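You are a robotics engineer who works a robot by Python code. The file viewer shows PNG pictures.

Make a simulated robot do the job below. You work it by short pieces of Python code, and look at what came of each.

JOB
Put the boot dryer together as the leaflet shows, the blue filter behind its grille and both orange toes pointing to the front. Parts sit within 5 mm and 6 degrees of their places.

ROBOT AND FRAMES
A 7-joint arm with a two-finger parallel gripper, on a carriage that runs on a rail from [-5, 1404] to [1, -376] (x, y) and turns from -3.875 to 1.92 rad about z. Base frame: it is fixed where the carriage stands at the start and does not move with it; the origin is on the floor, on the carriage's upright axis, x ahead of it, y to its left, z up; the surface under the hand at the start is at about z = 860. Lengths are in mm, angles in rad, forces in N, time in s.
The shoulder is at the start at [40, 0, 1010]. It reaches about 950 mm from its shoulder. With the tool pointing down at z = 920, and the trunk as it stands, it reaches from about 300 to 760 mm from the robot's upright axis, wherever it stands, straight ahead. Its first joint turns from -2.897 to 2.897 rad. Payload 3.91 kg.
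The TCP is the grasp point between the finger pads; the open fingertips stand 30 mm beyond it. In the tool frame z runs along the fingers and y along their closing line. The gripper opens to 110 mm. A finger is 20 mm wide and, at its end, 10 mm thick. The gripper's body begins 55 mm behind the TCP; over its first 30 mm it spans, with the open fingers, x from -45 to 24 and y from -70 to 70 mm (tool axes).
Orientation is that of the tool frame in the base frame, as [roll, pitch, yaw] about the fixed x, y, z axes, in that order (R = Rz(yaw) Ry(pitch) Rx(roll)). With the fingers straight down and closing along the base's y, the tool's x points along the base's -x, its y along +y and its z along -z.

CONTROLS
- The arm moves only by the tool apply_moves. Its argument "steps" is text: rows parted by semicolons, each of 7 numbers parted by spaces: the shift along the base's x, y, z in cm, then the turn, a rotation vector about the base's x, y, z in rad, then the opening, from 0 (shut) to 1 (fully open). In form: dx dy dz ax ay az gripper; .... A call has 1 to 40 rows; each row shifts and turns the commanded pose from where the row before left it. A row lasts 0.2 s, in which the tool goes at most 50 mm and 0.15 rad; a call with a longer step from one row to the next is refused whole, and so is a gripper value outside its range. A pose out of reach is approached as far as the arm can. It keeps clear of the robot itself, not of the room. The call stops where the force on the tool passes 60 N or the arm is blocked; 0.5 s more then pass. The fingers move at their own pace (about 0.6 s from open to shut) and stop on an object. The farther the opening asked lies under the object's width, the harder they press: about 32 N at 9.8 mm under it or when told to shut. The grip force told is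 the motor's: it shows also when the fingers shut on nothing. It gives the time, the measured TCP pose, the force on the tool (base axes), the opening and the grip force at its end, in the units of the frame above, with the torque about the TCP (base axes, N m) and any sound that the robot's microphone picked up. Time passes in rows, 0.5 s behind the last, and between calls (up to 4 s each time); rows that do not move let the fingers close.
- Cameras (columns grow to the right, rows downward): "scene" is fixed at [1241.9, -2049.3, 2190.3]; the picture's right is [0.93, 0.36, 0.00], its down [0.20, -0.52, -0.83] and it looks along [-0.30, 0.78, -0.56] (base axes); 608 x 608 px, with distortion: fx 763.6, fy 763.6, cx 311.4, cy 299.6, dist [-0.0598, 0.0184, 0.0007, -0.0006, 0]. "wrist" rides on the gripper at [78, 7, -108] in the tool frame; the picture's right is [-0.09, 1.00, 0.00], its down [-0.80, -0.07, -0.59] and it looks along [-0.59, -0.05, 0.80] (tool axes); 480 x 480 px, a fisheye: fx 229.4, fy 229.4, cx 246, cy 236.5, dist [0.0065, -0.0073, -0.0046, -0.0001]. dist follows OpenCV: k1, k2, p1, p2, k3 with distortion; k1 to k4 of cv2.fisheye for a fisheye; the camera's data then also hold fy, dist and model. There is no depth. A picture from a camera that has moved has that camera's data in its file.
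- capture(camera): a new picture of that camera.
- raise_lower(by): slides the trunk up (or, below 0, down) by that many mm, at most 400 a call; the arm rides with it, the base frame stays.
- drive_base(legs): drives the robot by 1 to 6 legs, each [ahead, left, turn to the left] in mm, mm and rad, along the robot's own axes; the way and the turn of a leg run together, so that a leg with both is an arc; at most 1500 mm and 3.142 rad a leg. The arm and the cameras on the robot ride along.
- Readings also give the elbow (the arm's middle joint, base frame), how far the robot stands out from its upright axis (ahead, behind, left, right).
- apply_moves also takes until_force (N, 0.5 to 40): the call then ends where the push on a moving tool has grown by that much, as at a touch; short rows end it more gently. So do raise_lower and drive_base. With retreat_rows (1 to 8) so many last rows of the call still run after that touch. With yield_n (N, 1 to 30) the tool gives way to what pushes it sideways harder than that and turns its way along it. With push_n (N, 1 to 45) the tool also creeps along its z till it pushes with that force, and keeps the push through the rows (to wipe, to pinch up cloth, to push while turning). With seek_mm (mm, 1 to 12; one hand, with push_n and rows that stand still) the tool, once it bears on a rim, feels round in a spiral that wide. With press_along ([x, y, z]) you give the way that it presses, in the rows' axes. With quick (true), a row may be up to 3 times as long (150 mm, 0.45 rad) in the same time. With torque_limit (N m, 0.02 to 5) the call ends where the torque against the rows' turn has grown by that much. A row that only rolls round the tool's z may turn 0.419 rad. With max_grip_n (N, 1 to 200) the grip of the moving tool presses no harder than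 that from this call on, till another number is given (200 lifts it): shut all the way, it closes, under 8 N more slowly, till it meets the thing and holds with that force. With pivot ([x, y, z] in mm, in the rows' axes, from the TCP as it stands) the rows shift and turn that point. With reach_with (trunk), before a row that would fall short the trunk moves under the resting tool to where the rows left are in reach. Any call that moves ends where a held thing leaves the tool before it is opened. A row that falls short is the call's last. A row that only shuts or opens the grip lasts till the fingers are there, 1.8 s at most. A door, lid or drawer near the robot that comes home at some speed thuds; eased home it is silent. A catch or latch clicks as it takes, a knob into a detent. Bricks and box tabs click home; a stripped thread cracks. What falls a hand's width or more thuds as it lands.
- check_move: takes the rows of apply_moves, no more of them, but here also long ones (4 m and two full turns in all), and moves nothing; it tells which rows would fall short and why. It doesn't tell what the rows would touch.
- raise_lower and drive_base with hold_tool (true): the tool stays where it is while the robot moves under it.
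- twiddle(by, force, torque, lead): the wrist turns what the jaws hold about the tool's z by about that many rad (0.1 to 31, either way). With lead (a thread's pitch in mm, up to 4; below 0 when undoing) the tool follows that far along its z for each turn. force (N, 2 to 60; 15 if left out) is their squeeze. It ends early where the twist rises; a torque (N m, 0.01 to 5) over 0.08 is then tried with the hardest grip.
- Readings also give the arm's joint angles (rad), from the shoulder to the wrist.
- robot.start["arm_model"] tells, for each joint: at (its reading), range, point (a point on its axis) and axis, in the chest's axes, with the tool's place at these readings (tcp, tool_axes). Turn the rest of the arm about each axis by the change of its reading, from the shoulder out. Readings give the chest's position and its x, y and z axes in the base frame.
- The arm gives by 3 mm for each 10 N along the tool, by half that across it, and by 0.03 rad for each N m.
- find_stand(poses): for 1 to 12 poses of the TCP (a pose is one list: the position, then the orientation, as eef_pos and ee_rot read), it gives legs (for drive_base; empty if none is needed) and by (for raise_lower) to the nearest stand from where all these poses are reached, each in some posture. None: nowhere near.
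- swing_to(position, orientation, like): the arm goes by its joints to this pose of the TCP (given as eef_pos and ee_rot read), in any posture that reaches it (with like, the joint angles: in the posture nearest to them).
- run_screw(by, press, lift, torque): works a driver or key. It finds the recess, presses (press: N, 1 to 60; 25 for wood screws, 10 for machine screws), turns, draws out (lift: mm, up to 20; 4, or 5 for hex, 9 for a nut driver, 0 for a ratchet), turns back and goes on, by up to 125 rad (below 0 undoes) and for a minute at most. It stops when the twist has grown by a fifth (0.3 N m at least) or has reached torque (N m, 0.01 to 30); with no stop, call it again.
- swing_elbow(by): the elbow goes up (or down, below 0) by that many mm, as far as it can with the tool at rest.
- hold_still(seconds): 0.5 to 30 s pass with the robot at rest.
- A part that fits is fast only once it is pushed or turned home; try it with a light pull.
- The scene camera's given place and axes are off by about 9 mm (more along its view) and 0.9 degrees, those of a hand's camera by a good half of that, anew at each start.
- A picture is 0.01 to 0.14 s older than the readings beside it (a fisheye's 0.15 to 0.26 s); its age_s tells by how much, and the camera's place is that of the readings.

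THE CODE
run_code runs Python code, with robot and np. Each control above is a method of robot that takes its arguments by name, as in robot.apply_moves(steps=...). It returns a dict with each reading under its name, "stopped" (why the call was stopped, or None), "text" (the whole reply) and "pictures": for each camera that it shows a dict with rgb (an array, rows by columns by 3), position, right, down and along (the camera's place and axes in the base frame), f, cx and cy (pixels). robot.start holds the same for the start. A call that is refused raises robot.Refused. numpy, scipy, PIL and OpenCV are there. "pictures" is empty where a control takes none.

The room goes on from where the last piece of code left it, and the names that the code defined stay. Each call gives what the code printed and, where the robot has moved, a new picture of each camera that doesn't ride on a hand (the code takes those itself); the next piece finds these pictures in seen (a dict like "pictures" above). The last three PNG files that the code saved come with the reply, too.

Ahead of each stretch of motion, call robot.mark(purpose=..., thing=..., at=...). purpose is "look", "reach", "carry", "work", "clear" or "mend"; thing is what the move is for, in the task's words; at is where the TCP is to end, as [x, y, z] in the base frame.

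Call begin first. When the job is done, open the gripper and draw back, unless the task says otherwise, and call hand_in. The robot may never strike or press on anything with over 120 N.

Request:
begin()

```text
The code runs in /workdir/runs/start0.
time_s: 0.0
eef_pos: [380.7, -310.8, 1161.2]
ee_rot: [-3.141, 0.0, -3.141]
ft_force: [-0.2, 1.0, -0.7]
ft_torque: [0.01, 0.0, -0.02]
gripper_width: 110.1
finger_force: 0.1
joint angles: [0.796, 0.166, 0.063, 1.545, -0.01, 1.433, -0.731]
elbow: [109.3, -70.3, 1374.8]
trunk travel left (down, up): [-455.0, 135.0]
robot x, y, heading: [3.0, 2.3, 0.003]
stands out: [435.0, 209.0, 1614.0, 587.0]
chest position: [-0.4, 0.5, 1009.4]
chest axes: [[1.0, 0.0, 0.0], [0.0, 1.0, 0.0], [0.0, 0.0, 1.0]]
at 0 s; pictures: scene
```

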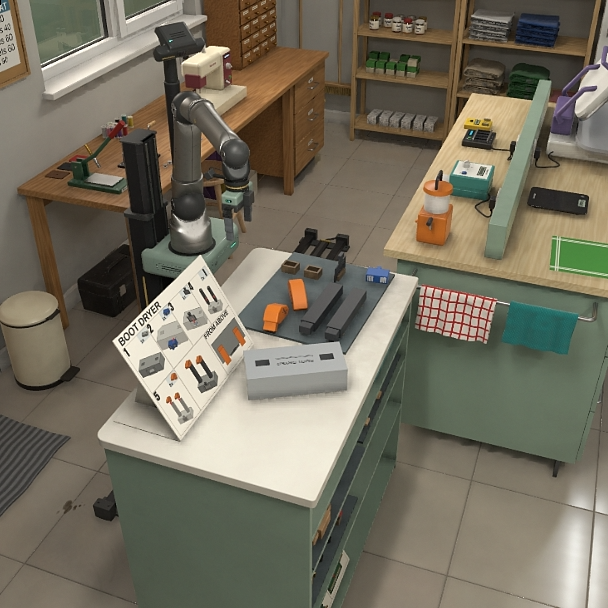

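```python
from PIL import Image
import cv2
print(robot.start.keys())
print(robot.start['arm_model'])
s=robot.capture(camera='scene'); w=robot.capture(camera='wrist')
sp=s['pictures']['scene']; wp=w['pictures']['wrist']
print({k:v for k,v in sp.items() if k!='rgb'});print({k:v for k,v in wp.items() if k!='rgb'})
def crop(p,box,sc,name):
    rgb=p['rgb'] if isinstance(p,dict) else p
    im=Image.fromarray(np.array(rgb).astype(np.uint8)).crop(box)
    im=im.resize((int(im.width*sc),int(im.height*sc)),Image.LANCZOS); im.save(name)
crop(sp,(100,245,270,445),6,'a.png')
crop(sp,(230,235,420,415),6,'b.png')
crop(wp,(0,0,480,480),2,'c.png')
```

```text
dict_keys(['stopped', 'text', 'time_s', 'eef_pos', 'ee_rot', 'ft_force', 'ft_torque', 'gripper_width', 'finger_force', 'joint angles', 'elbow', 'trunk travel left (down, up)', 'robot x, y, heading', 'stands out', 'chest position', 'chest axes', 'pictures', 'arm_model'])
{'at': [0.79552, 0.16511, 0.0637, 1.54409, -0.01047, 1.43257, -0.73129], 'range': [[-2.86234, 2.86234], [-1.46608, 2.05949], [-2.56563, 2.56563], [0.03491, 2.56563], [-2.86234, 2.86234], [-2.00713, 2.00713], [-3.00197, 3.00197]], 'point': [[40.0, 0.0, -160.0], [40.0, 0.0, 0.0], [53.1, -13.4, 112.4], [111.5, -69.5, 368.6], [200.0, -149.5, 390.2], [380.5, -311.4, 356.5], [380.5, -311.4, 286.5]], 'axis': [[0.0, 0.0, -1.0], [0.7142, 0.7, 0.0], [0.1151, -0.1174, 0.9864], [0.6688, 0.7434, 0.0105], [0.7373, -0.6614, -0.1377], [0.6678, 0.7444, 0.0], [0.0001, 0.0, -1.0]], 'slides': [False, False, False, False, False, False, False], 'tcp': [380.5, -311.4, 151.5], 'tool_axes': [[-1.0, -0.0001, -0.0001], [-0.0001, 1.0, 0.0], [0.0001, 0.0, -1.0]]}
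{'position': array([ 1241.9, -2049.3,  2190.3]), 'right': array([0.9342, 0.3567, 0.    ]), 'down': array([ 0.199 , -0.5211, -0.83  ]), 'along': array([-0.2961,  0.7754, -0.5578]), 'f': 763.6, 'cx': 311.4, 'cy': 299.6, 'fy': 763.6, 'dist': array([-0.0598,  0.0184,  0.0007, -0.0006,  0.    ]), 'model': 'radial', 'age_s': 0.076}
{'position': array([ 302.6, -305.2, 1270.4]), 'right': array([8.800e-02, 9.961e-01, 5.000e-04]), 'down': array([ 0.8012, -0.0711,  0.5941]), 'along': array([ 0.5918, -0.052 , -0.8044]), 'f': 229.4, 'cx': 246.0, 'cy': 236.5, 'fy': 229.4, 'dist': array([ 0.0065, -0.0073, -0.0046, -0.0001]), 'model': 'fisheye', 'age_s': 0.194}
at 0 s; pictures: a.png, b.png, c.png
```

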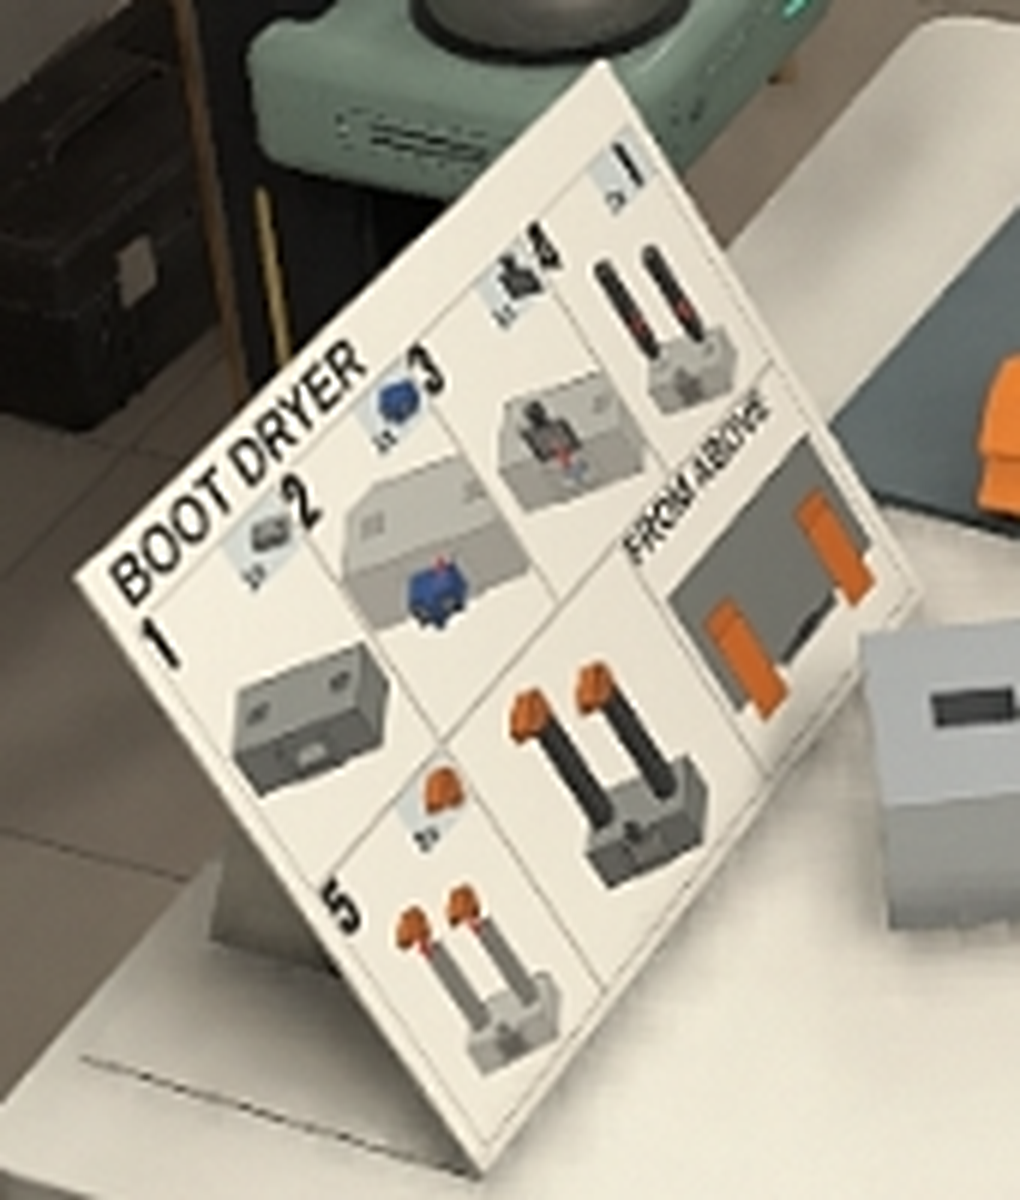

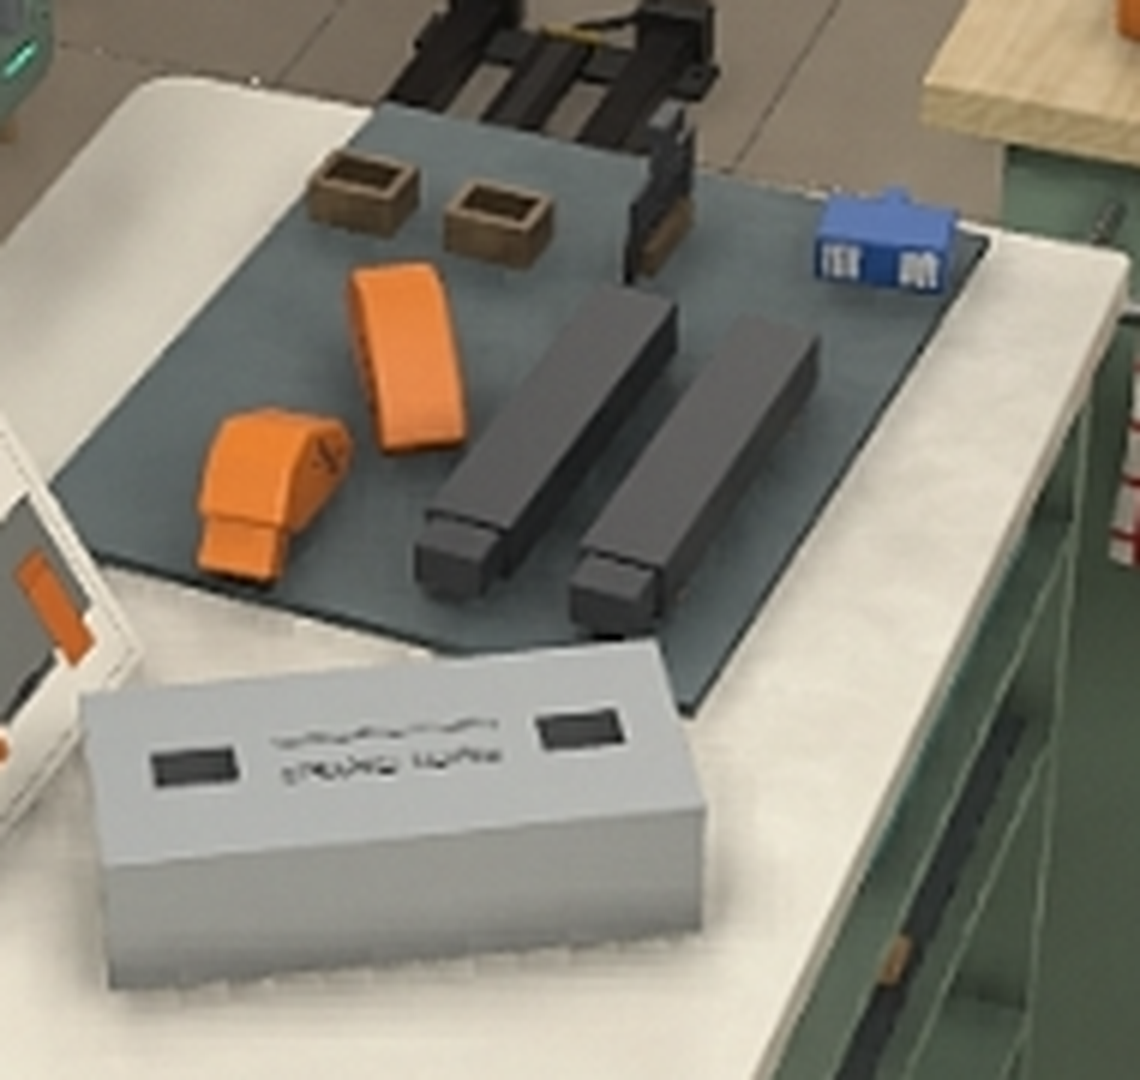

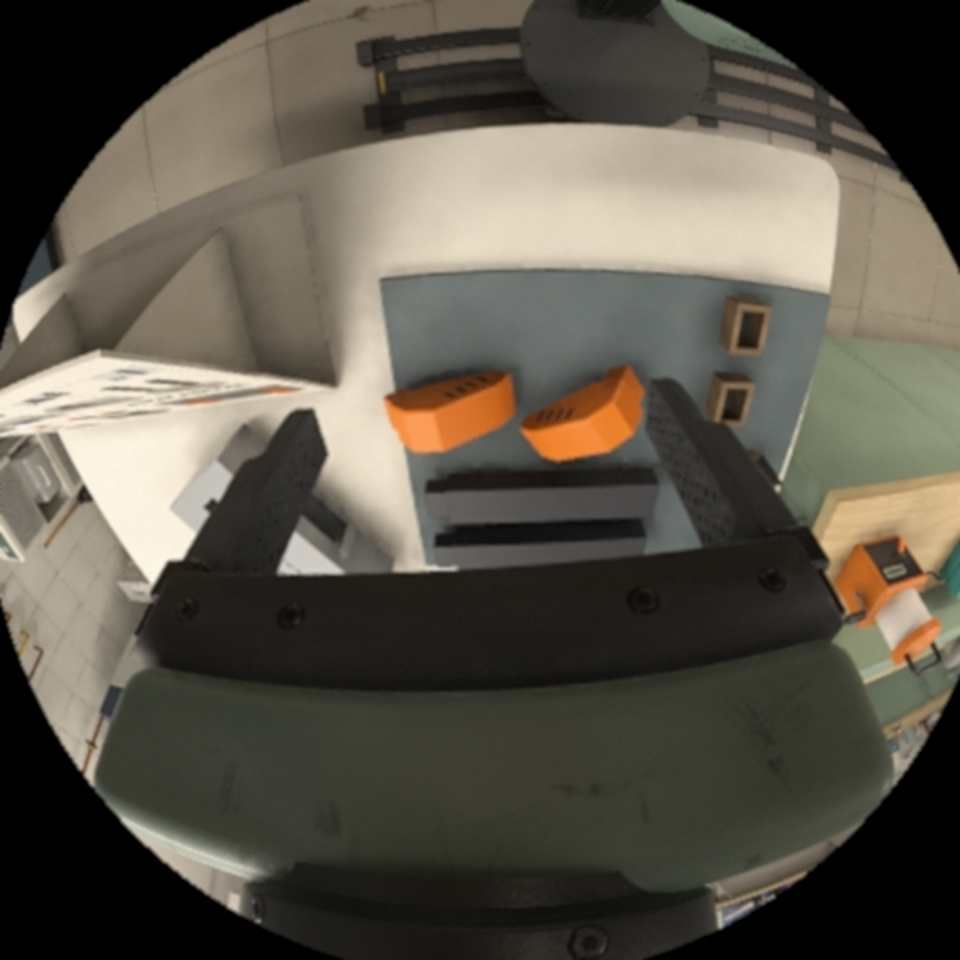

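```python
from scipy.spatial.transform import Rotation as Rot
def avg(cam,n=8):
    ps=[robot.capture(camera=cam)['pictures'][cam] for i in range(n)]
    p=dict(ps[-1]); p['rgb']=np.mean([np.array(q['rgb'],float) for q in ps],0).round().astype(np.uint8); return p
def KK(p): return np.array([[p['f'],0,p['cx']],[0,p.get('fy',p['f']),p['cy']],[0,0,1.]])
def RR(p): return np.array([p['right'],p['down'],p['along']]).T
def ray(p,uv):
    uv=np.array(uv,float).reshape(-1,1,2)
    if p['model']=='fisheye':
        x=(uv[:,0,0]-p['cx'])/p['f'];y=(uv[:,0,1]-p['cy'])/p['f']
        td=np.hypot(x,y);th=td.copy();k=p['dist']
        for i in range(20): th=td/(1+k[0]*th**2+k[1]*th**4+k[2]*th**6+k[3]*th**8)
        s=np.sin(th)/np.maximum(td,1e-9)
        d=np.stack([x*s,y*s,np.cos(th)],1)
    else:
        n=cv2.undistortPoints(uv,KK(p),np.array(p['dist'])).reshape(-1,2)
        d=np.c_[n,np.ones(len(n))]
    d=d@RR(p).T
    return d/np.linalg.norm(d,axis=1,keepdims=True)
def onz(p,uv,z):
    d=ray(p,uv);o=np.array(p['position']);t=(z-o[2])/d[:,2]
    return (o+d*t[:,None]).squeeze()
def proj(p,X):
    X=np.array(X,float).reshape(-1,3);c=(X-np.array(p['position']))@RR(p)
    k=p['dist']
    if p['model']=='fisheye':
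        r=np.hypot(c[:,0],c[:,1]);th=np.arctan2(r,c[:,2])
        td=th*(1+k[0]*th**2+k[1]*th**4+k[2]*th**6+k[3]*th**8)
        s=td/np.maximum(r,1e-9);x=c[:,0]*s;y=c[:,1]*s
    else:
        a=c[:,0]/c[:,2];b=c[:,1]/c[:,2];r2=a*a+b*b;g=1+k[0]*r2+k[1]*r2**2+k[4]*r2**3
        x=a*g+2*k[2]*a*b+k[3]*(r2+2*a*a);y=b*g+k[2]*(r2+2*b*b)+2*k[3]*a*b
    return np.c_[x*p['f']+p['cx'],y*p['f']+p['cy']]
def plane_view(p,o,ex,ey,w,h,res=0.5):
    u,v=np.meshgrid(np.arange(int(w/res))*res,np.arange(int(h/res))*res)
    X=np.array(o)+u[...,None]*np.array(ex)+v[...,None]*np.array(ey)
    uv=proj(p,X).reshape(u.shape+(2,)).astype(np.float32)
    return cv2.remap(np.array(p['rgb']),uv[...,0],uv[...,1],cv2.INTER_CUBIC)
def tri(obs):
    A=np.zeros((3,3));b=np.zeros(3);L=[]
    for p,uv in obs:
        d=ray(p,uv)[0];o=np.array(p['position']);M=np.eye(3)-np.outer(d,d);A+=M;b+=M@o;L.append((M,o))
    X=np.linalg.solve(A,b);return X,[round(float(np.linalg.norm(M@(X-o))),1) for M,o in L]
np.set_printoptions(precision=3,suppress=True,linewidth=150)
S0=avg('scene',16);W0=avg('wrist',10)
src=np.float32([[100+76/6,245+577/6],[100+604/6,245+59/6],[100+922/6,245+598/6],[100+483/6,245+1173/6]])-0.5
dst=np.float32([[0,0],[1400,0],[1400,1000],[0,1000]])
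H=cv2.getPerspectiveTransform(src,dst)
Image.fromarray(cv2.warpPerspective(S0['rgb'],H,(1400,1000),flags=cv2.INTER_LANCZOS4)).save('a.png')
crop(S0,(255,245,405,350),9,'b.png')
crop(W0,(70,120,420,300),4,'c.png')
print(robot.capture(camera='scene')['text'])
```

```text
taken
at 0 s; pictures: a.png, b.png, c.png
```

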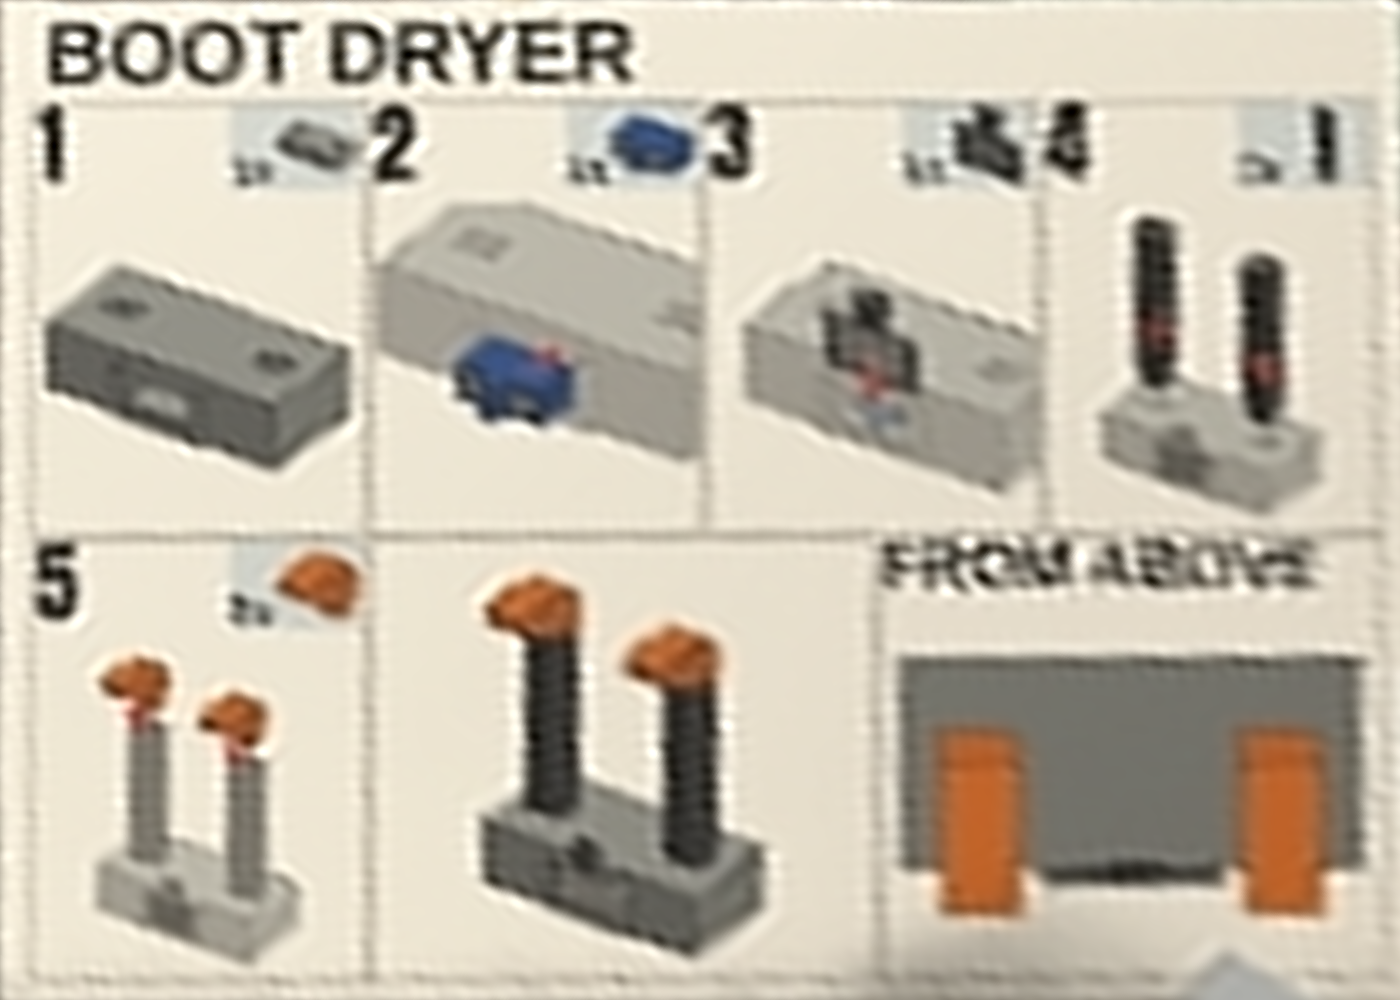

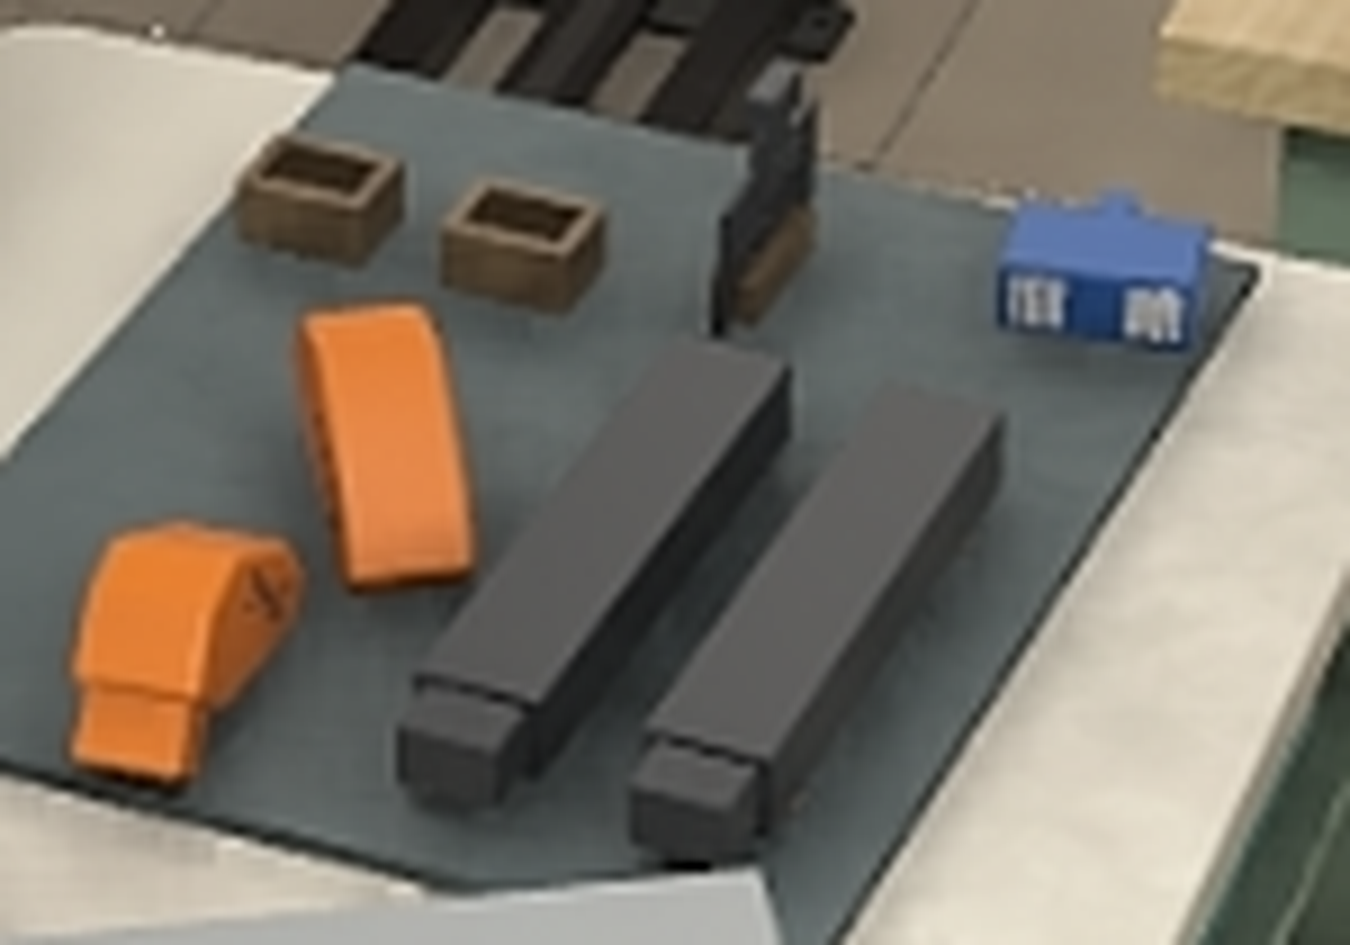

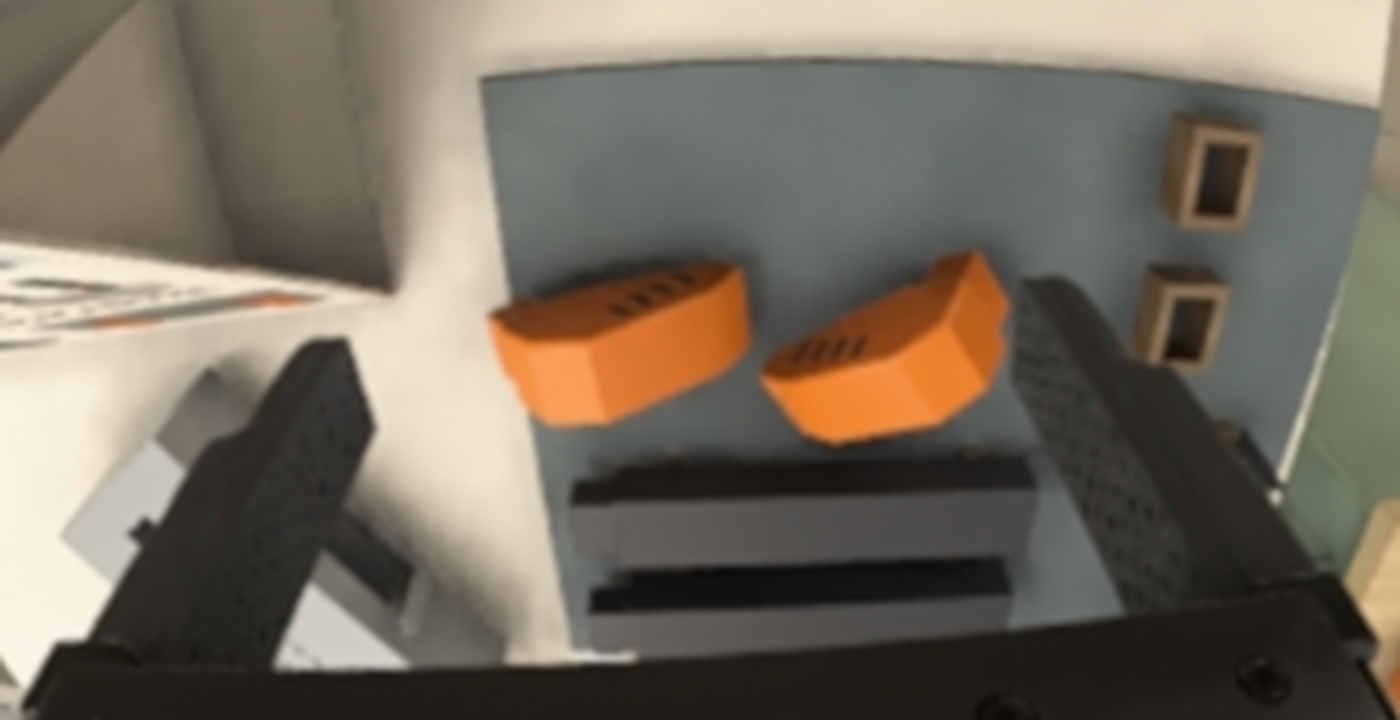

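```python
def sb(x,y): return (230+x/6-0.5,235+y/6-0.5)
def s9(x,y): return (255+x/9-0.5,245+y/9-0.5)
def w4(x,y): return (70+x/4-0.5,120+y/4-0.5)
print('mat corner far-left',tri([(S0,s9(340,64)),(W0,w4(1380,110))]))
print('holder1',tri([(S0,s9(320,166)),(W0,w4(1222,178))]))
print('holder2',tri([(S0,s9(525,213)),(W0,w4(1190,328))]))
print('toe1 top corner',tri([(S0,s9(241,557)),(W0,w4(607,422))]))
print('tube1 top corner',tri([(S0,s9(415,676)),(W0,w4(612,502))]))
print('tube1 top corner',tri([(S0,s9(792,365)),(W0,w4(1018,560))]))
print('base corner', tri([(S0,sb(82,695)),(W0,w4(155,440))]))
print('base corner', tri([(S0,sb(103,866)),(W0,w4(62,538))]))
print('base bottom',onz(S0,[sb(110,990),sb(701,930)],860))
for z in (925,930,935):
    T=onz(S0,[sb(82,695),sb(655,640),sb(705,806),sb(103,866),sb(195,767),sb(580,729)],z);print(z,T,np.linalg.norm(T[0]-T[1]),np.linalg.norm(T[2]-T[1]),np.linalg.norm(T[4]-T[5]))
print('mat',onz(S0,[s9(340,64),s9(1260,265),sb(690,715)],862), onz(W0,[w4(483,78),w4(1380,110)],862))
print('table',onz(S0,[(254,247),(419,277),(317,503),(98,433)],860))
print('filter',onz(S0,[s9(998,326),s9(1190,349)],862))
print('grille',onz(S0,[s9(718,335),s9(815,240)],862))
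print('leaflet',onz(S0,[(100+483/6,245+1173/6),(100+922/6,245+598/6)],860), tri([(S0,(100+604/6,245+59/6)),(W0,(50,176))]))
Image.fromarray(plane_view(S0,[150,-1100,862],[0,1,0],[1,0,0],1200,700,1)).save('a.png')
Image.fromarray(plane_view(W0,[150,-1100,862],[0,1,0],[1,0,0],1200,700,1)).save('b.png')
```

```text
mat corner far-left (array([389.314,  13.084, 891.277]), [5.6, 5.6])
holder1 (array([423.435, -89.729, 911.026]), [4.9, 4.9])
holder2 (array([502.003, -91.465, 908.89 ]), [3.9, 3.9])
toe1 top corner (array([ 512.037, -369.845,  940.13 ]), [5.3, 5.3])
tube1 top corner (array([ 575.374, -379.045,  915.482]), [5.0, 5.0])
tube1 top corner (array([ 629.762, -170.908,  922.066]), [4.3, 4.3])
base corner (array([ 499.153, -600.167,  940.092]), [5.6, 5.6])
base corner (array([ 557.826, -704.574,  940.092]), [5.5, 5.5])
base bottom [[ 547.541 -697.173  860.   ]
 [ 775.454 -567.321  860.   ]]
925 [[ 485.593 -586.024  925.   ]
 [ 713.323 -455.013  925.   ]
 [ 773.294 -560.788  925.   ]
 [ 545.009 -691.56   925.   ]
 [ 554.28  -615.279  925.   ]
 [ 703.739 -529.176  925.   ]] 262.72622672248525 121.59292283926405 172.48728555468915
930 [[ 488.581 -591.806  930.   ]
 [ 715.412 -461.313  930.   ]
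 [ 775.146 -566.67   930.   ]
 [ 547.763 -696.926  930.   ]
 [ 556.997 -620.946  930.   ]
 [ 705.866 -535.183  930.   ]] 261.6880293514172 121.11243235147764 171.80567927335395
935 [[ 491.57  -597.589  935.   ]
 [ 717.501 -467.613  935.   ]
 [ 776.998 -572.552  935.   ]
 [ 550.517 -702.291  935.   ]
 [ 559.714 -626.612  935.   ]
 [ 707.992 -541.19   935.   ]] 260.6498319803492 120.63194186369093 171.1240729920186
mat [[ 369.681   50.334  862.   ]
 [ 737.973   35.823  862.   ]
 [ 721.658 -425.053  862.   ]] [[ 377.692 -412.046  862.   ]
 [ 399.884   44.607  862.   ]]
table [[ 231.839   35.489  860.   ]
 [ 817.353   49.474  860.   ]
 [ 839.272 -959.508  860.   ]
 [ 251.748 -945.776  860.   ]]
filter [[661.056 -38.009 862.   ]
 [729.97  -28.057 862.   ]]
grille [[568.907 -79.683 862.   ]
 [580.568  -5.891 862.   ]]
leaflet [[ 456.71  -894.398  860.   ]
 [ 463.613 -475.955  860.   ]] (array([ 324.012, -476.958, 1128.948]), [5.9, 5.9])
at 0 s; pictures: a.png, b.png
```

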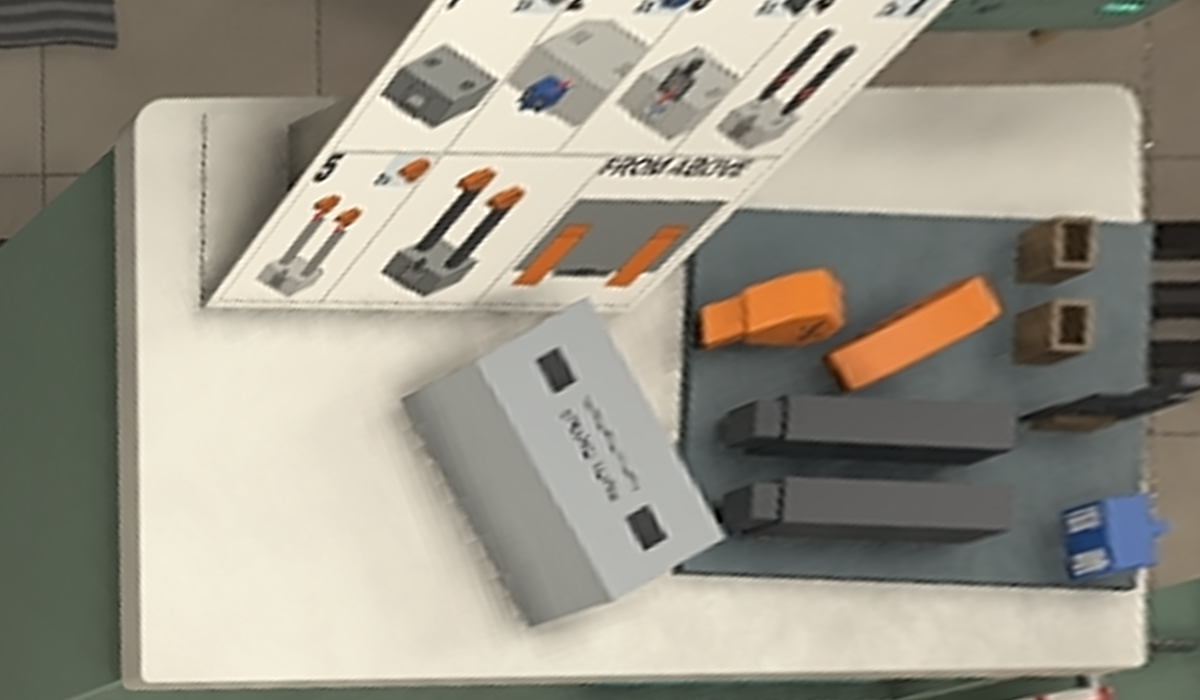

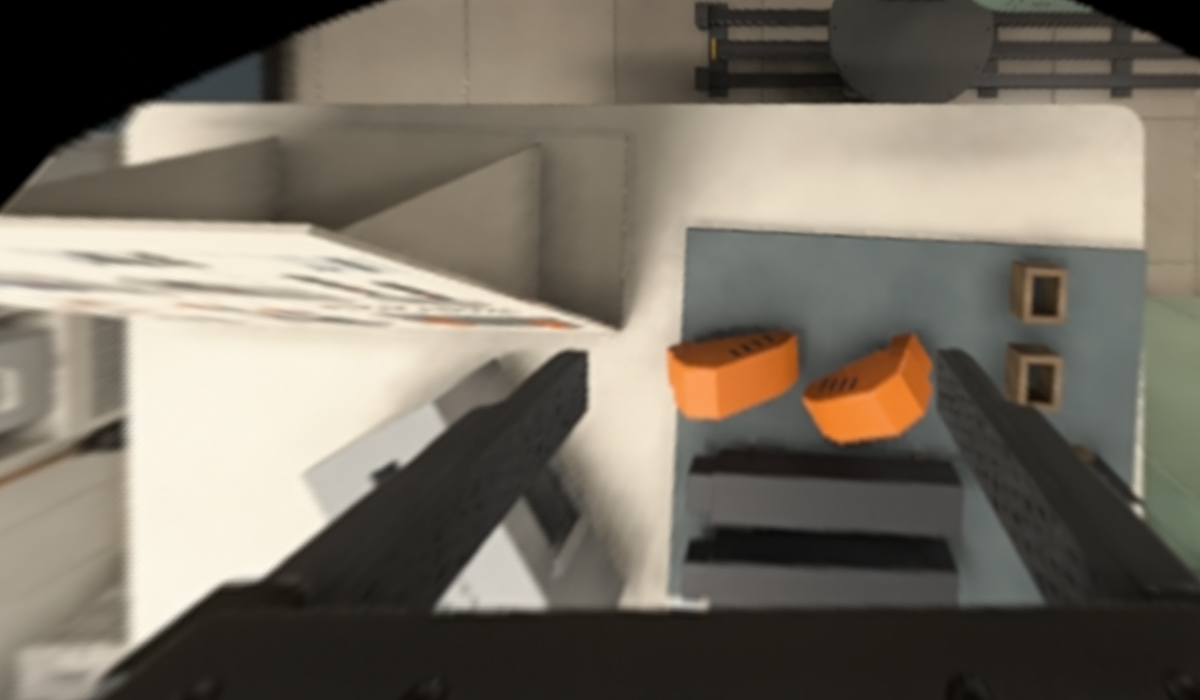

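```python
from scipy.spatial.transform import Slerp
from scipy.interpolate import PchipInterpolator
ST=robot.start; GR=1.0
def pose(r=None):
    r=r or ST
    return np.array(r['eef_pos'],float),Rot.from_euler('xyz',r['ee_rot'])
def Rdown(yaw_deg,tilt_deg=0,side_deg=0):
    # tool x at yaw; tilt>0 leans the fingers (tool z) toward tool +x
    return Rot.from_euler('xyz',[np.pi,0,np.radians(yaw_deg)])*Rot.from_euler('y',np.radians(tilt_deg))*Rot.from_euler('x',np.radians(side_deg))
def show(r):
    print({k:r.get(k) for k in ('stopped','time_s','eef_pos','ee_rot','ft_force','ft_torque','gripper_width','finger_force','joint angles','elbow')})
    ex=[l for l in r['text'].split('\n') if l.split(':')[0] not in ('time_s','eef_pos','ee_rot','ft_force','ft_torque','gripper_width','finger_force','joint angles','elbow','stands out','chest axes')]
    print(ex)
def rows_path(wps,v=40,w=0.12,start=None,ease=True):
    # wps: list of (pos,Rot,grip); smooth path, v mm and w rad a row at most
    p0,R0=start or pose()
    P=[p0]+[np.array(a[0],float) for a in wps];Rs=[R0]+[a[1] for a in wps];G=[GR]+[a[2] for a in wps]
    T=[0]
    for i in range(1,len(P)):
        T.append(T[-1]+max(np.linalg.norm(P[i]-P[i-1])/v,(Rs[i]*Rs[i-1].inv()).magnitude()/w,0.3))
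    T=np.array(T);fp=PchipInterpolator(T,np.array(P));sl=Slerp(T,Rot.concatenate(Rs))
    n=int(np.ceil(T[-1]))+(2 if ease else 0)
    while True:
        sp=np.ones(n)
        if ease and n>=4: sp[0]=sp[-1]=0.35;sp[1]=sp[-2]=0.75
        t=np.clip(np.r_[0,np.cumsum(sp)]/sp.sum()*T[-1],0,T[-1])
        pp=fp(t);rr=sl(t);d=np.diff(pp,axis=0);dr=(rr[1:]*rr[:-1].inv()).as_rotvec()
        if np.linalg.norm(d,axis=1).max()<49 and np.linalg.norm(dr,axis=1).max()<0.148: break
        n+=1
    g=np.interp(t[1:],T,G)
    return np.c_[d/10,dr,g]
def txt(rows): return '; '.join(' '.join('%.5f'%x for x in r) for r in rows)
def run(rows,quiet=False,**kw):
    global ST,GR
    r=robot.apply_moves(steps=txt(rows),**kw);ST=r;GR=float(rows[-1][6])
    if not quiet: show(r)
    return r
def go(wps,v=40,w=0.12,**kw): return run(rows_path(wps,v,w),**kw)
WP={}
def snap(name,n=6):
    p=avg('wrist',n);p['tcp']=pose()[0];p['R']=pose()[1];p['gw']=ST['gripper_width'];WP[name]=p;return p
W0['tcp'],W0['R']=pose();W0['gw']=110;WP['0']=W0
robot.mark(purpose='reach',thing='blue filter',at=[705,5,895])
r=go([([560,-135,1110],Rdown(130),1.0)])
p=snap('1');crop(p,(0,0,480,320),3,'a.png')
print(r['pictures'].keys())
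```

```text
{'stopped': None, 'time_s': 2.4, 'eef_pos': [562.0, -133.8, 1111.2], 'ee_rot': [-3.136, -0.002, 2.268], 'ft_force': [-0.8, -0.1, 0.7], 'ft_torque': [0.01, 0.01, 0.01], 'gripper_width': 110.1, 'finger_force': 0.1, 'joint angles': [0.326, 0.391, 0.108, 1.37, -0.045, 1.388, 0.656], 'elbow': [209.0, -55.6, 1346.4]}
["joints allow a turn about the tool's z of: [2.443, -4.363]", 'trunk travel left (down, up): [-455.0, 135.0]', 'robot x, y, heading: [3.0, 2.3, 0.003]', 'chest position: [-0.4, 0.6, 1009.4]']
dict_keys([])
at 2 s; pictures: scene, a.png
```

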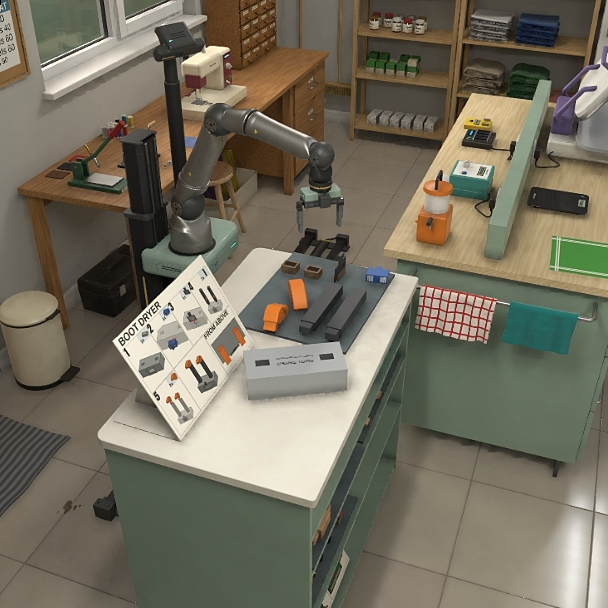

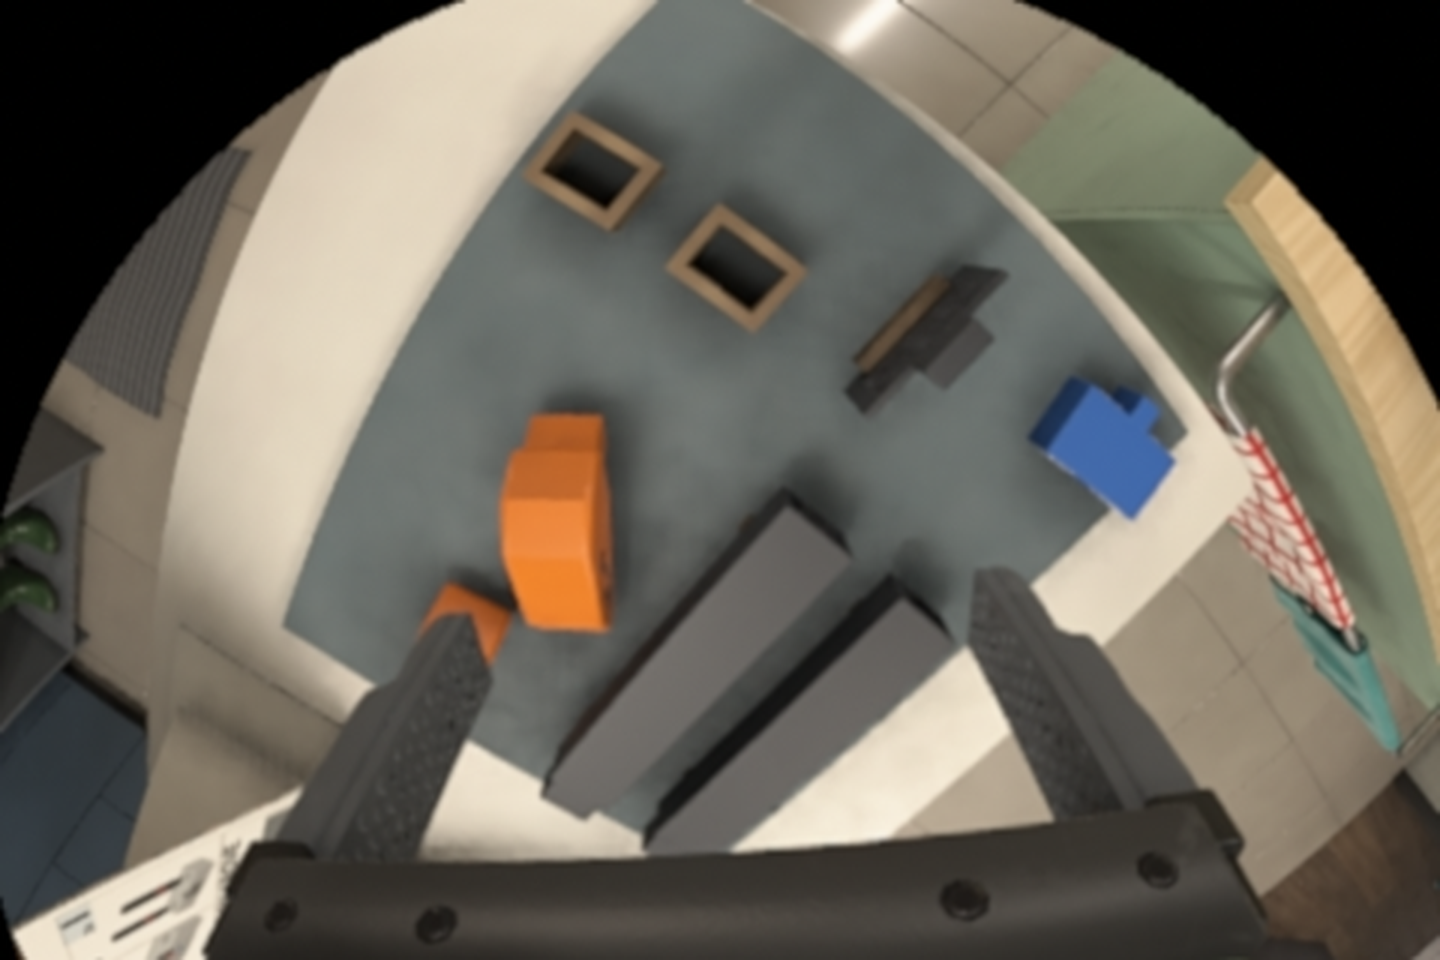

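```python
S1=avg('scene',6)
def c3(x,y): return (x/3-0.5,y/3-0.5)
W1=WP['1']
print(tri([(W1,c3(285,626)),(W0,w4(483,78))]))
print(tri([(W1,c3(594,171)),(W0,w4(1222,178))]))
print(tri([(W1,c3(737,268)),(W0,w4(1190,328))]))
for z in (885,890,895): print(onz(W1,[c3(1046,452),c3(1094,383),c3(1174,461),c3(1134,518),c3(1146,398),c3(1160,412)],z))
print(onz(W1,[c3(1187,430)],862))
```

```text
(array([ 372.571, -406.639,  869.453]), [4.9, 4.9])
(array([433.966, -67.16 , 885.915]), [3.1, 3.1])
(array([515.465, -72.643, 887.217]), [2.8, 2.8])
[[691.302 -46.894 885.   ]
 [685.826  -0.97  885.   ]
 [755.317   4.599 885.   ]
 [761.207 -36.564 885.   ]
 [714.789  15.85  885.   ]
 [727.091  16.925 885.   ]]
[[688.698 -47.252 890.   ]
 [683.304  -2.015 890.   ]
 [751.756   3.471 890.   ]
 [757.557 -37.076 890.   ]
 [711.835  14.554 890.   ]
 [723.952  15.613 890.   ]]
[[686.095 -47.61  895.   ]
 [680.783  -3.059 895.   ]
 [748.195   2.343 895.   ]
 [753.908 -37.588 895.   ]
 [708.88   13.258 895.   ]
 [720.814  14.3   895.   ]]
[763.942  29.512 862.   ]
at 2 s; pictures: none, as the robot has not moved
```

```python
robot.mark(purpose='reach',thing='blue filter',at=[716,12,895])
r=go([([712,14,985],Rdown(95),0.7)])
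p=snap('2');crop(p,(0,0,480,320),3,'a.png');crop(p,(140,60,340,260),6,'b.png')
```

```text
{'stopped': None, 'time_s': 4.8, 'eef_pos': [712.6, 11.9, 982.2], 'ee_rot': [3.136, 0.003, 1.657], 'ft_force': [-0.1, 0.0, -0.8], 'ft_torque': [-0.02, 0.02, -0.01], 'gripper_width': 76.1, 'finger_force': 0.0, 'joint angles': [-0.016, 0.853, 0.007, 0.942, -0.009, 1.34, 1.508], 'elbow': [352.9, 6.8, 1229.8]}
["joints allow a turn about the tool's z of: [1.745, -4.887]", 'trunk travel left (down, up): [-455.0, 135.0]', 'robot x, y, heading: [3.0, 2.3, 0.003]', 'chest position: [-0.3, 0.5, 1009.4]']
at 5 s; pictures: scene, a.png, b.png
```

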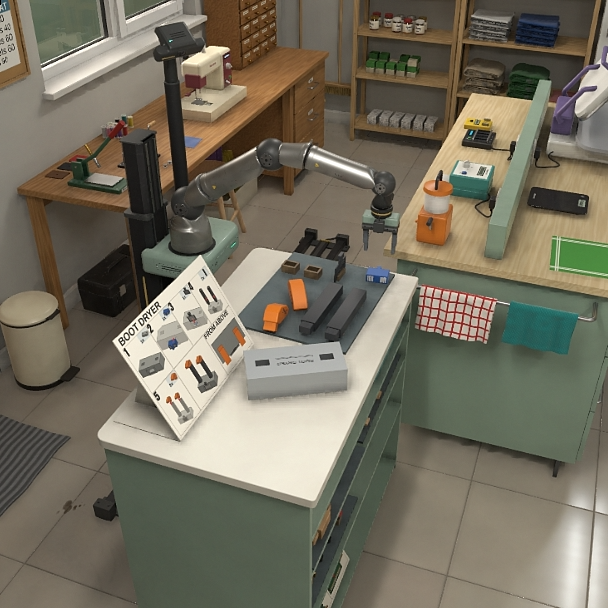

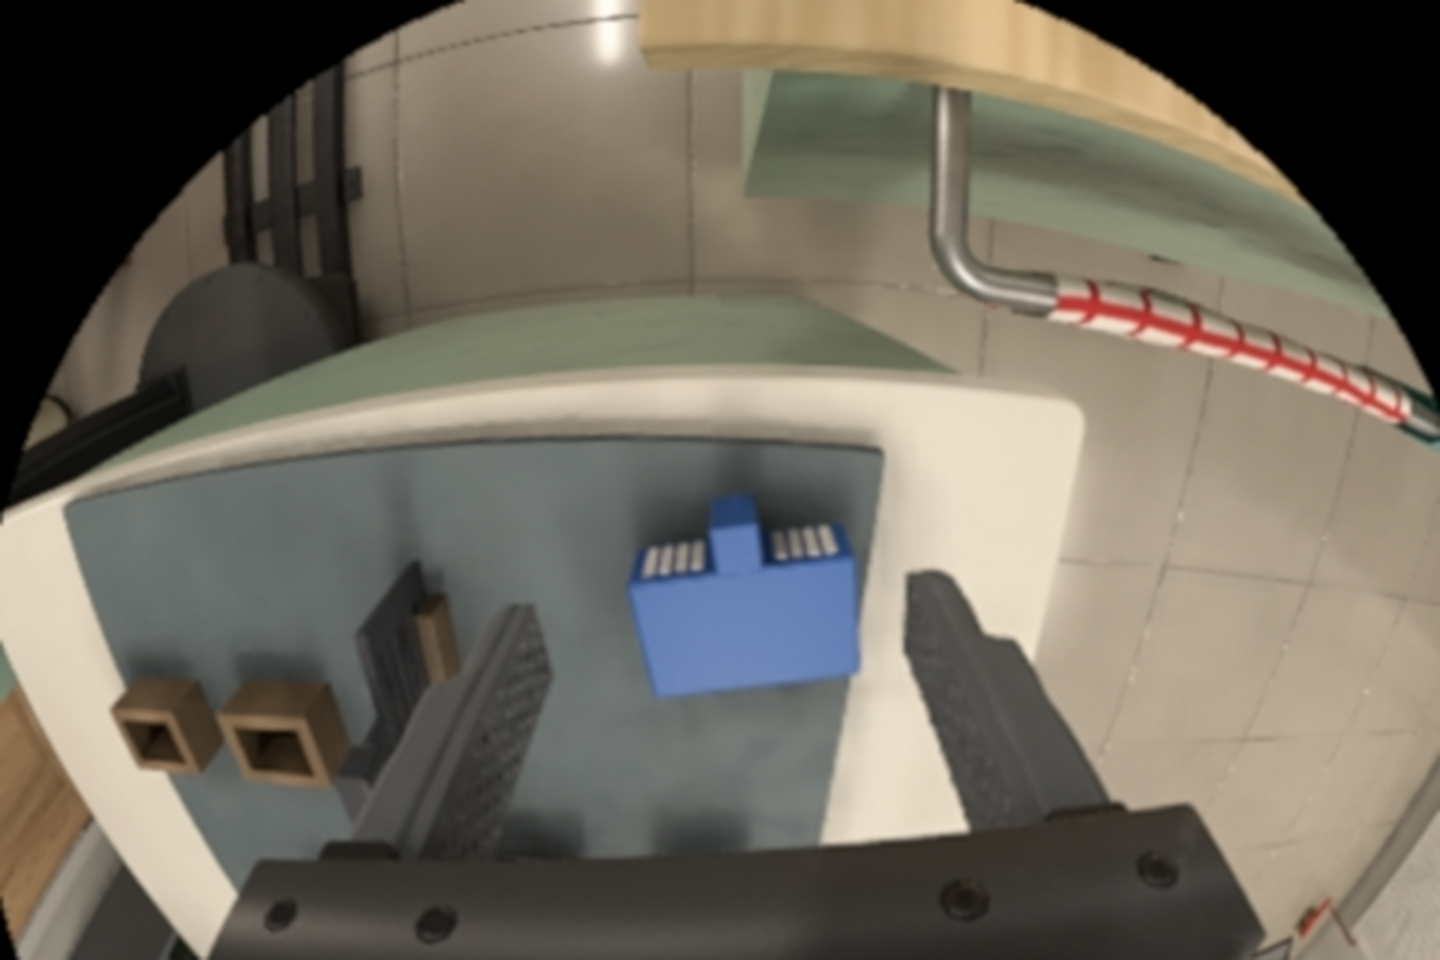

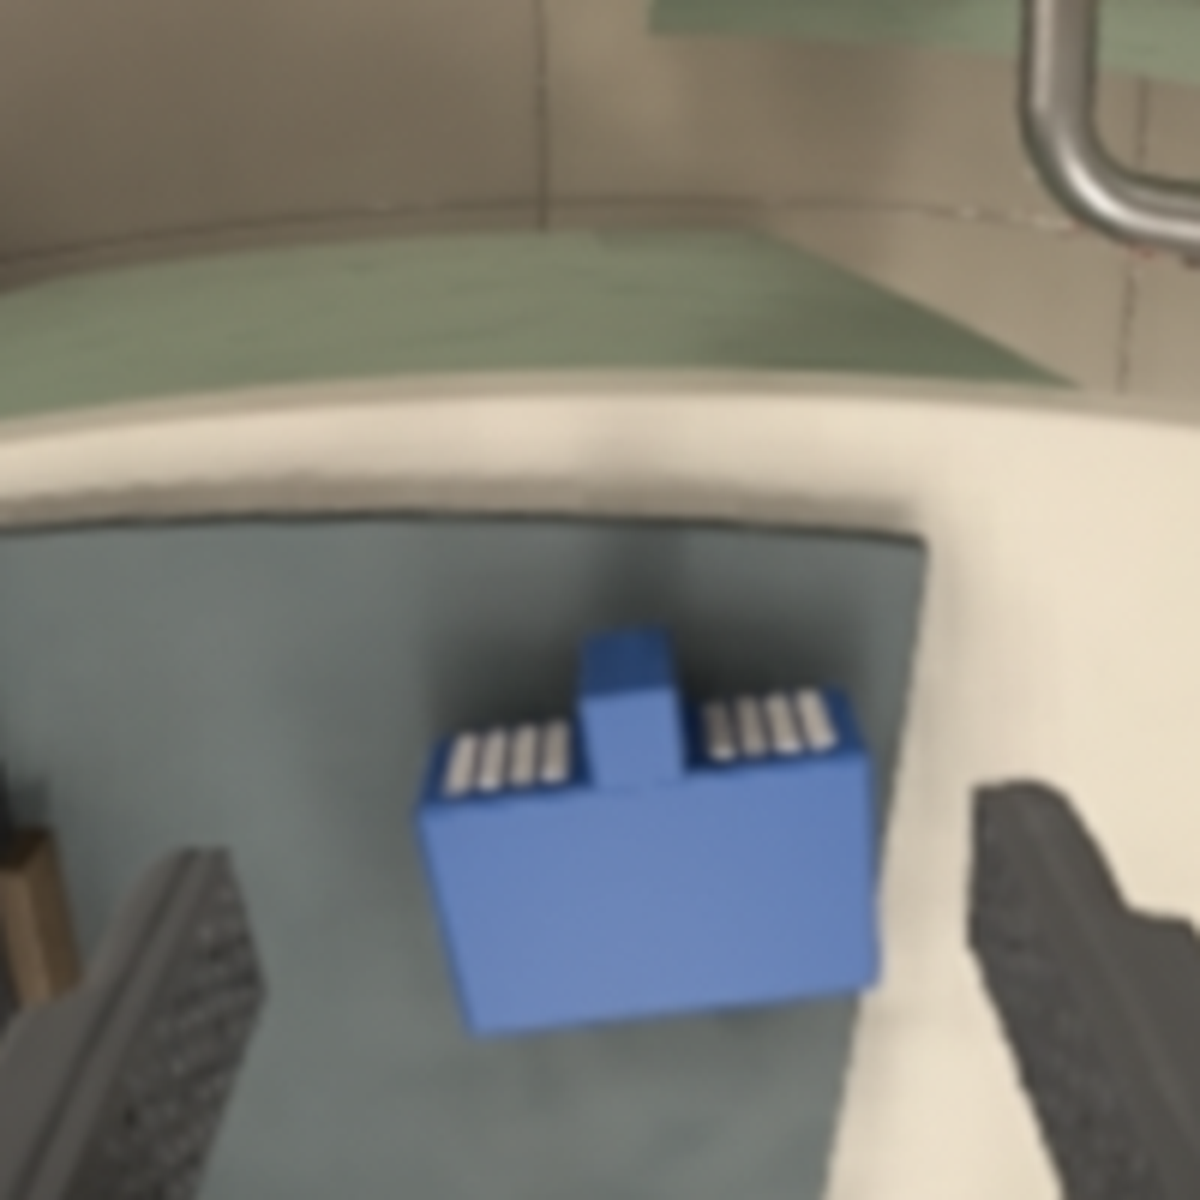

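```python
S2=avg('scene',6);W2=WP['2']
for k,p in WP.items():
    print(k,p['R'].inv().apply(p['position']-p['tcp']),(p['R'].inv().as_matrix()@RR(p)).T.ravel().round(4))
crop(W1,(165,25,345,145),8,'a.png')
crop(W2,(10,150,190,280),8,'b.png')
crop(W0,(330,130,430,260),9,'c.png')
```

```text
0 [  78.097    5.582 -109.203] [-0.089  0.996 -0.001 -0.801 -0.072 -0.594 -0.592 -0.052  0.804]
1 [  77.215    5.579 -107.879] [-0.091  0.996  0.    -0.8   -0.073 -0.595 -0.593 -0.054  0.803]
2 [  77.289    6.111 -108.7  ] [-0.088  0.996  0.001 -0.8   -0.07  -0.596 -0.594 -0.053  0.803]
at 5 s; pictures: a.png, b.png, c.png
```

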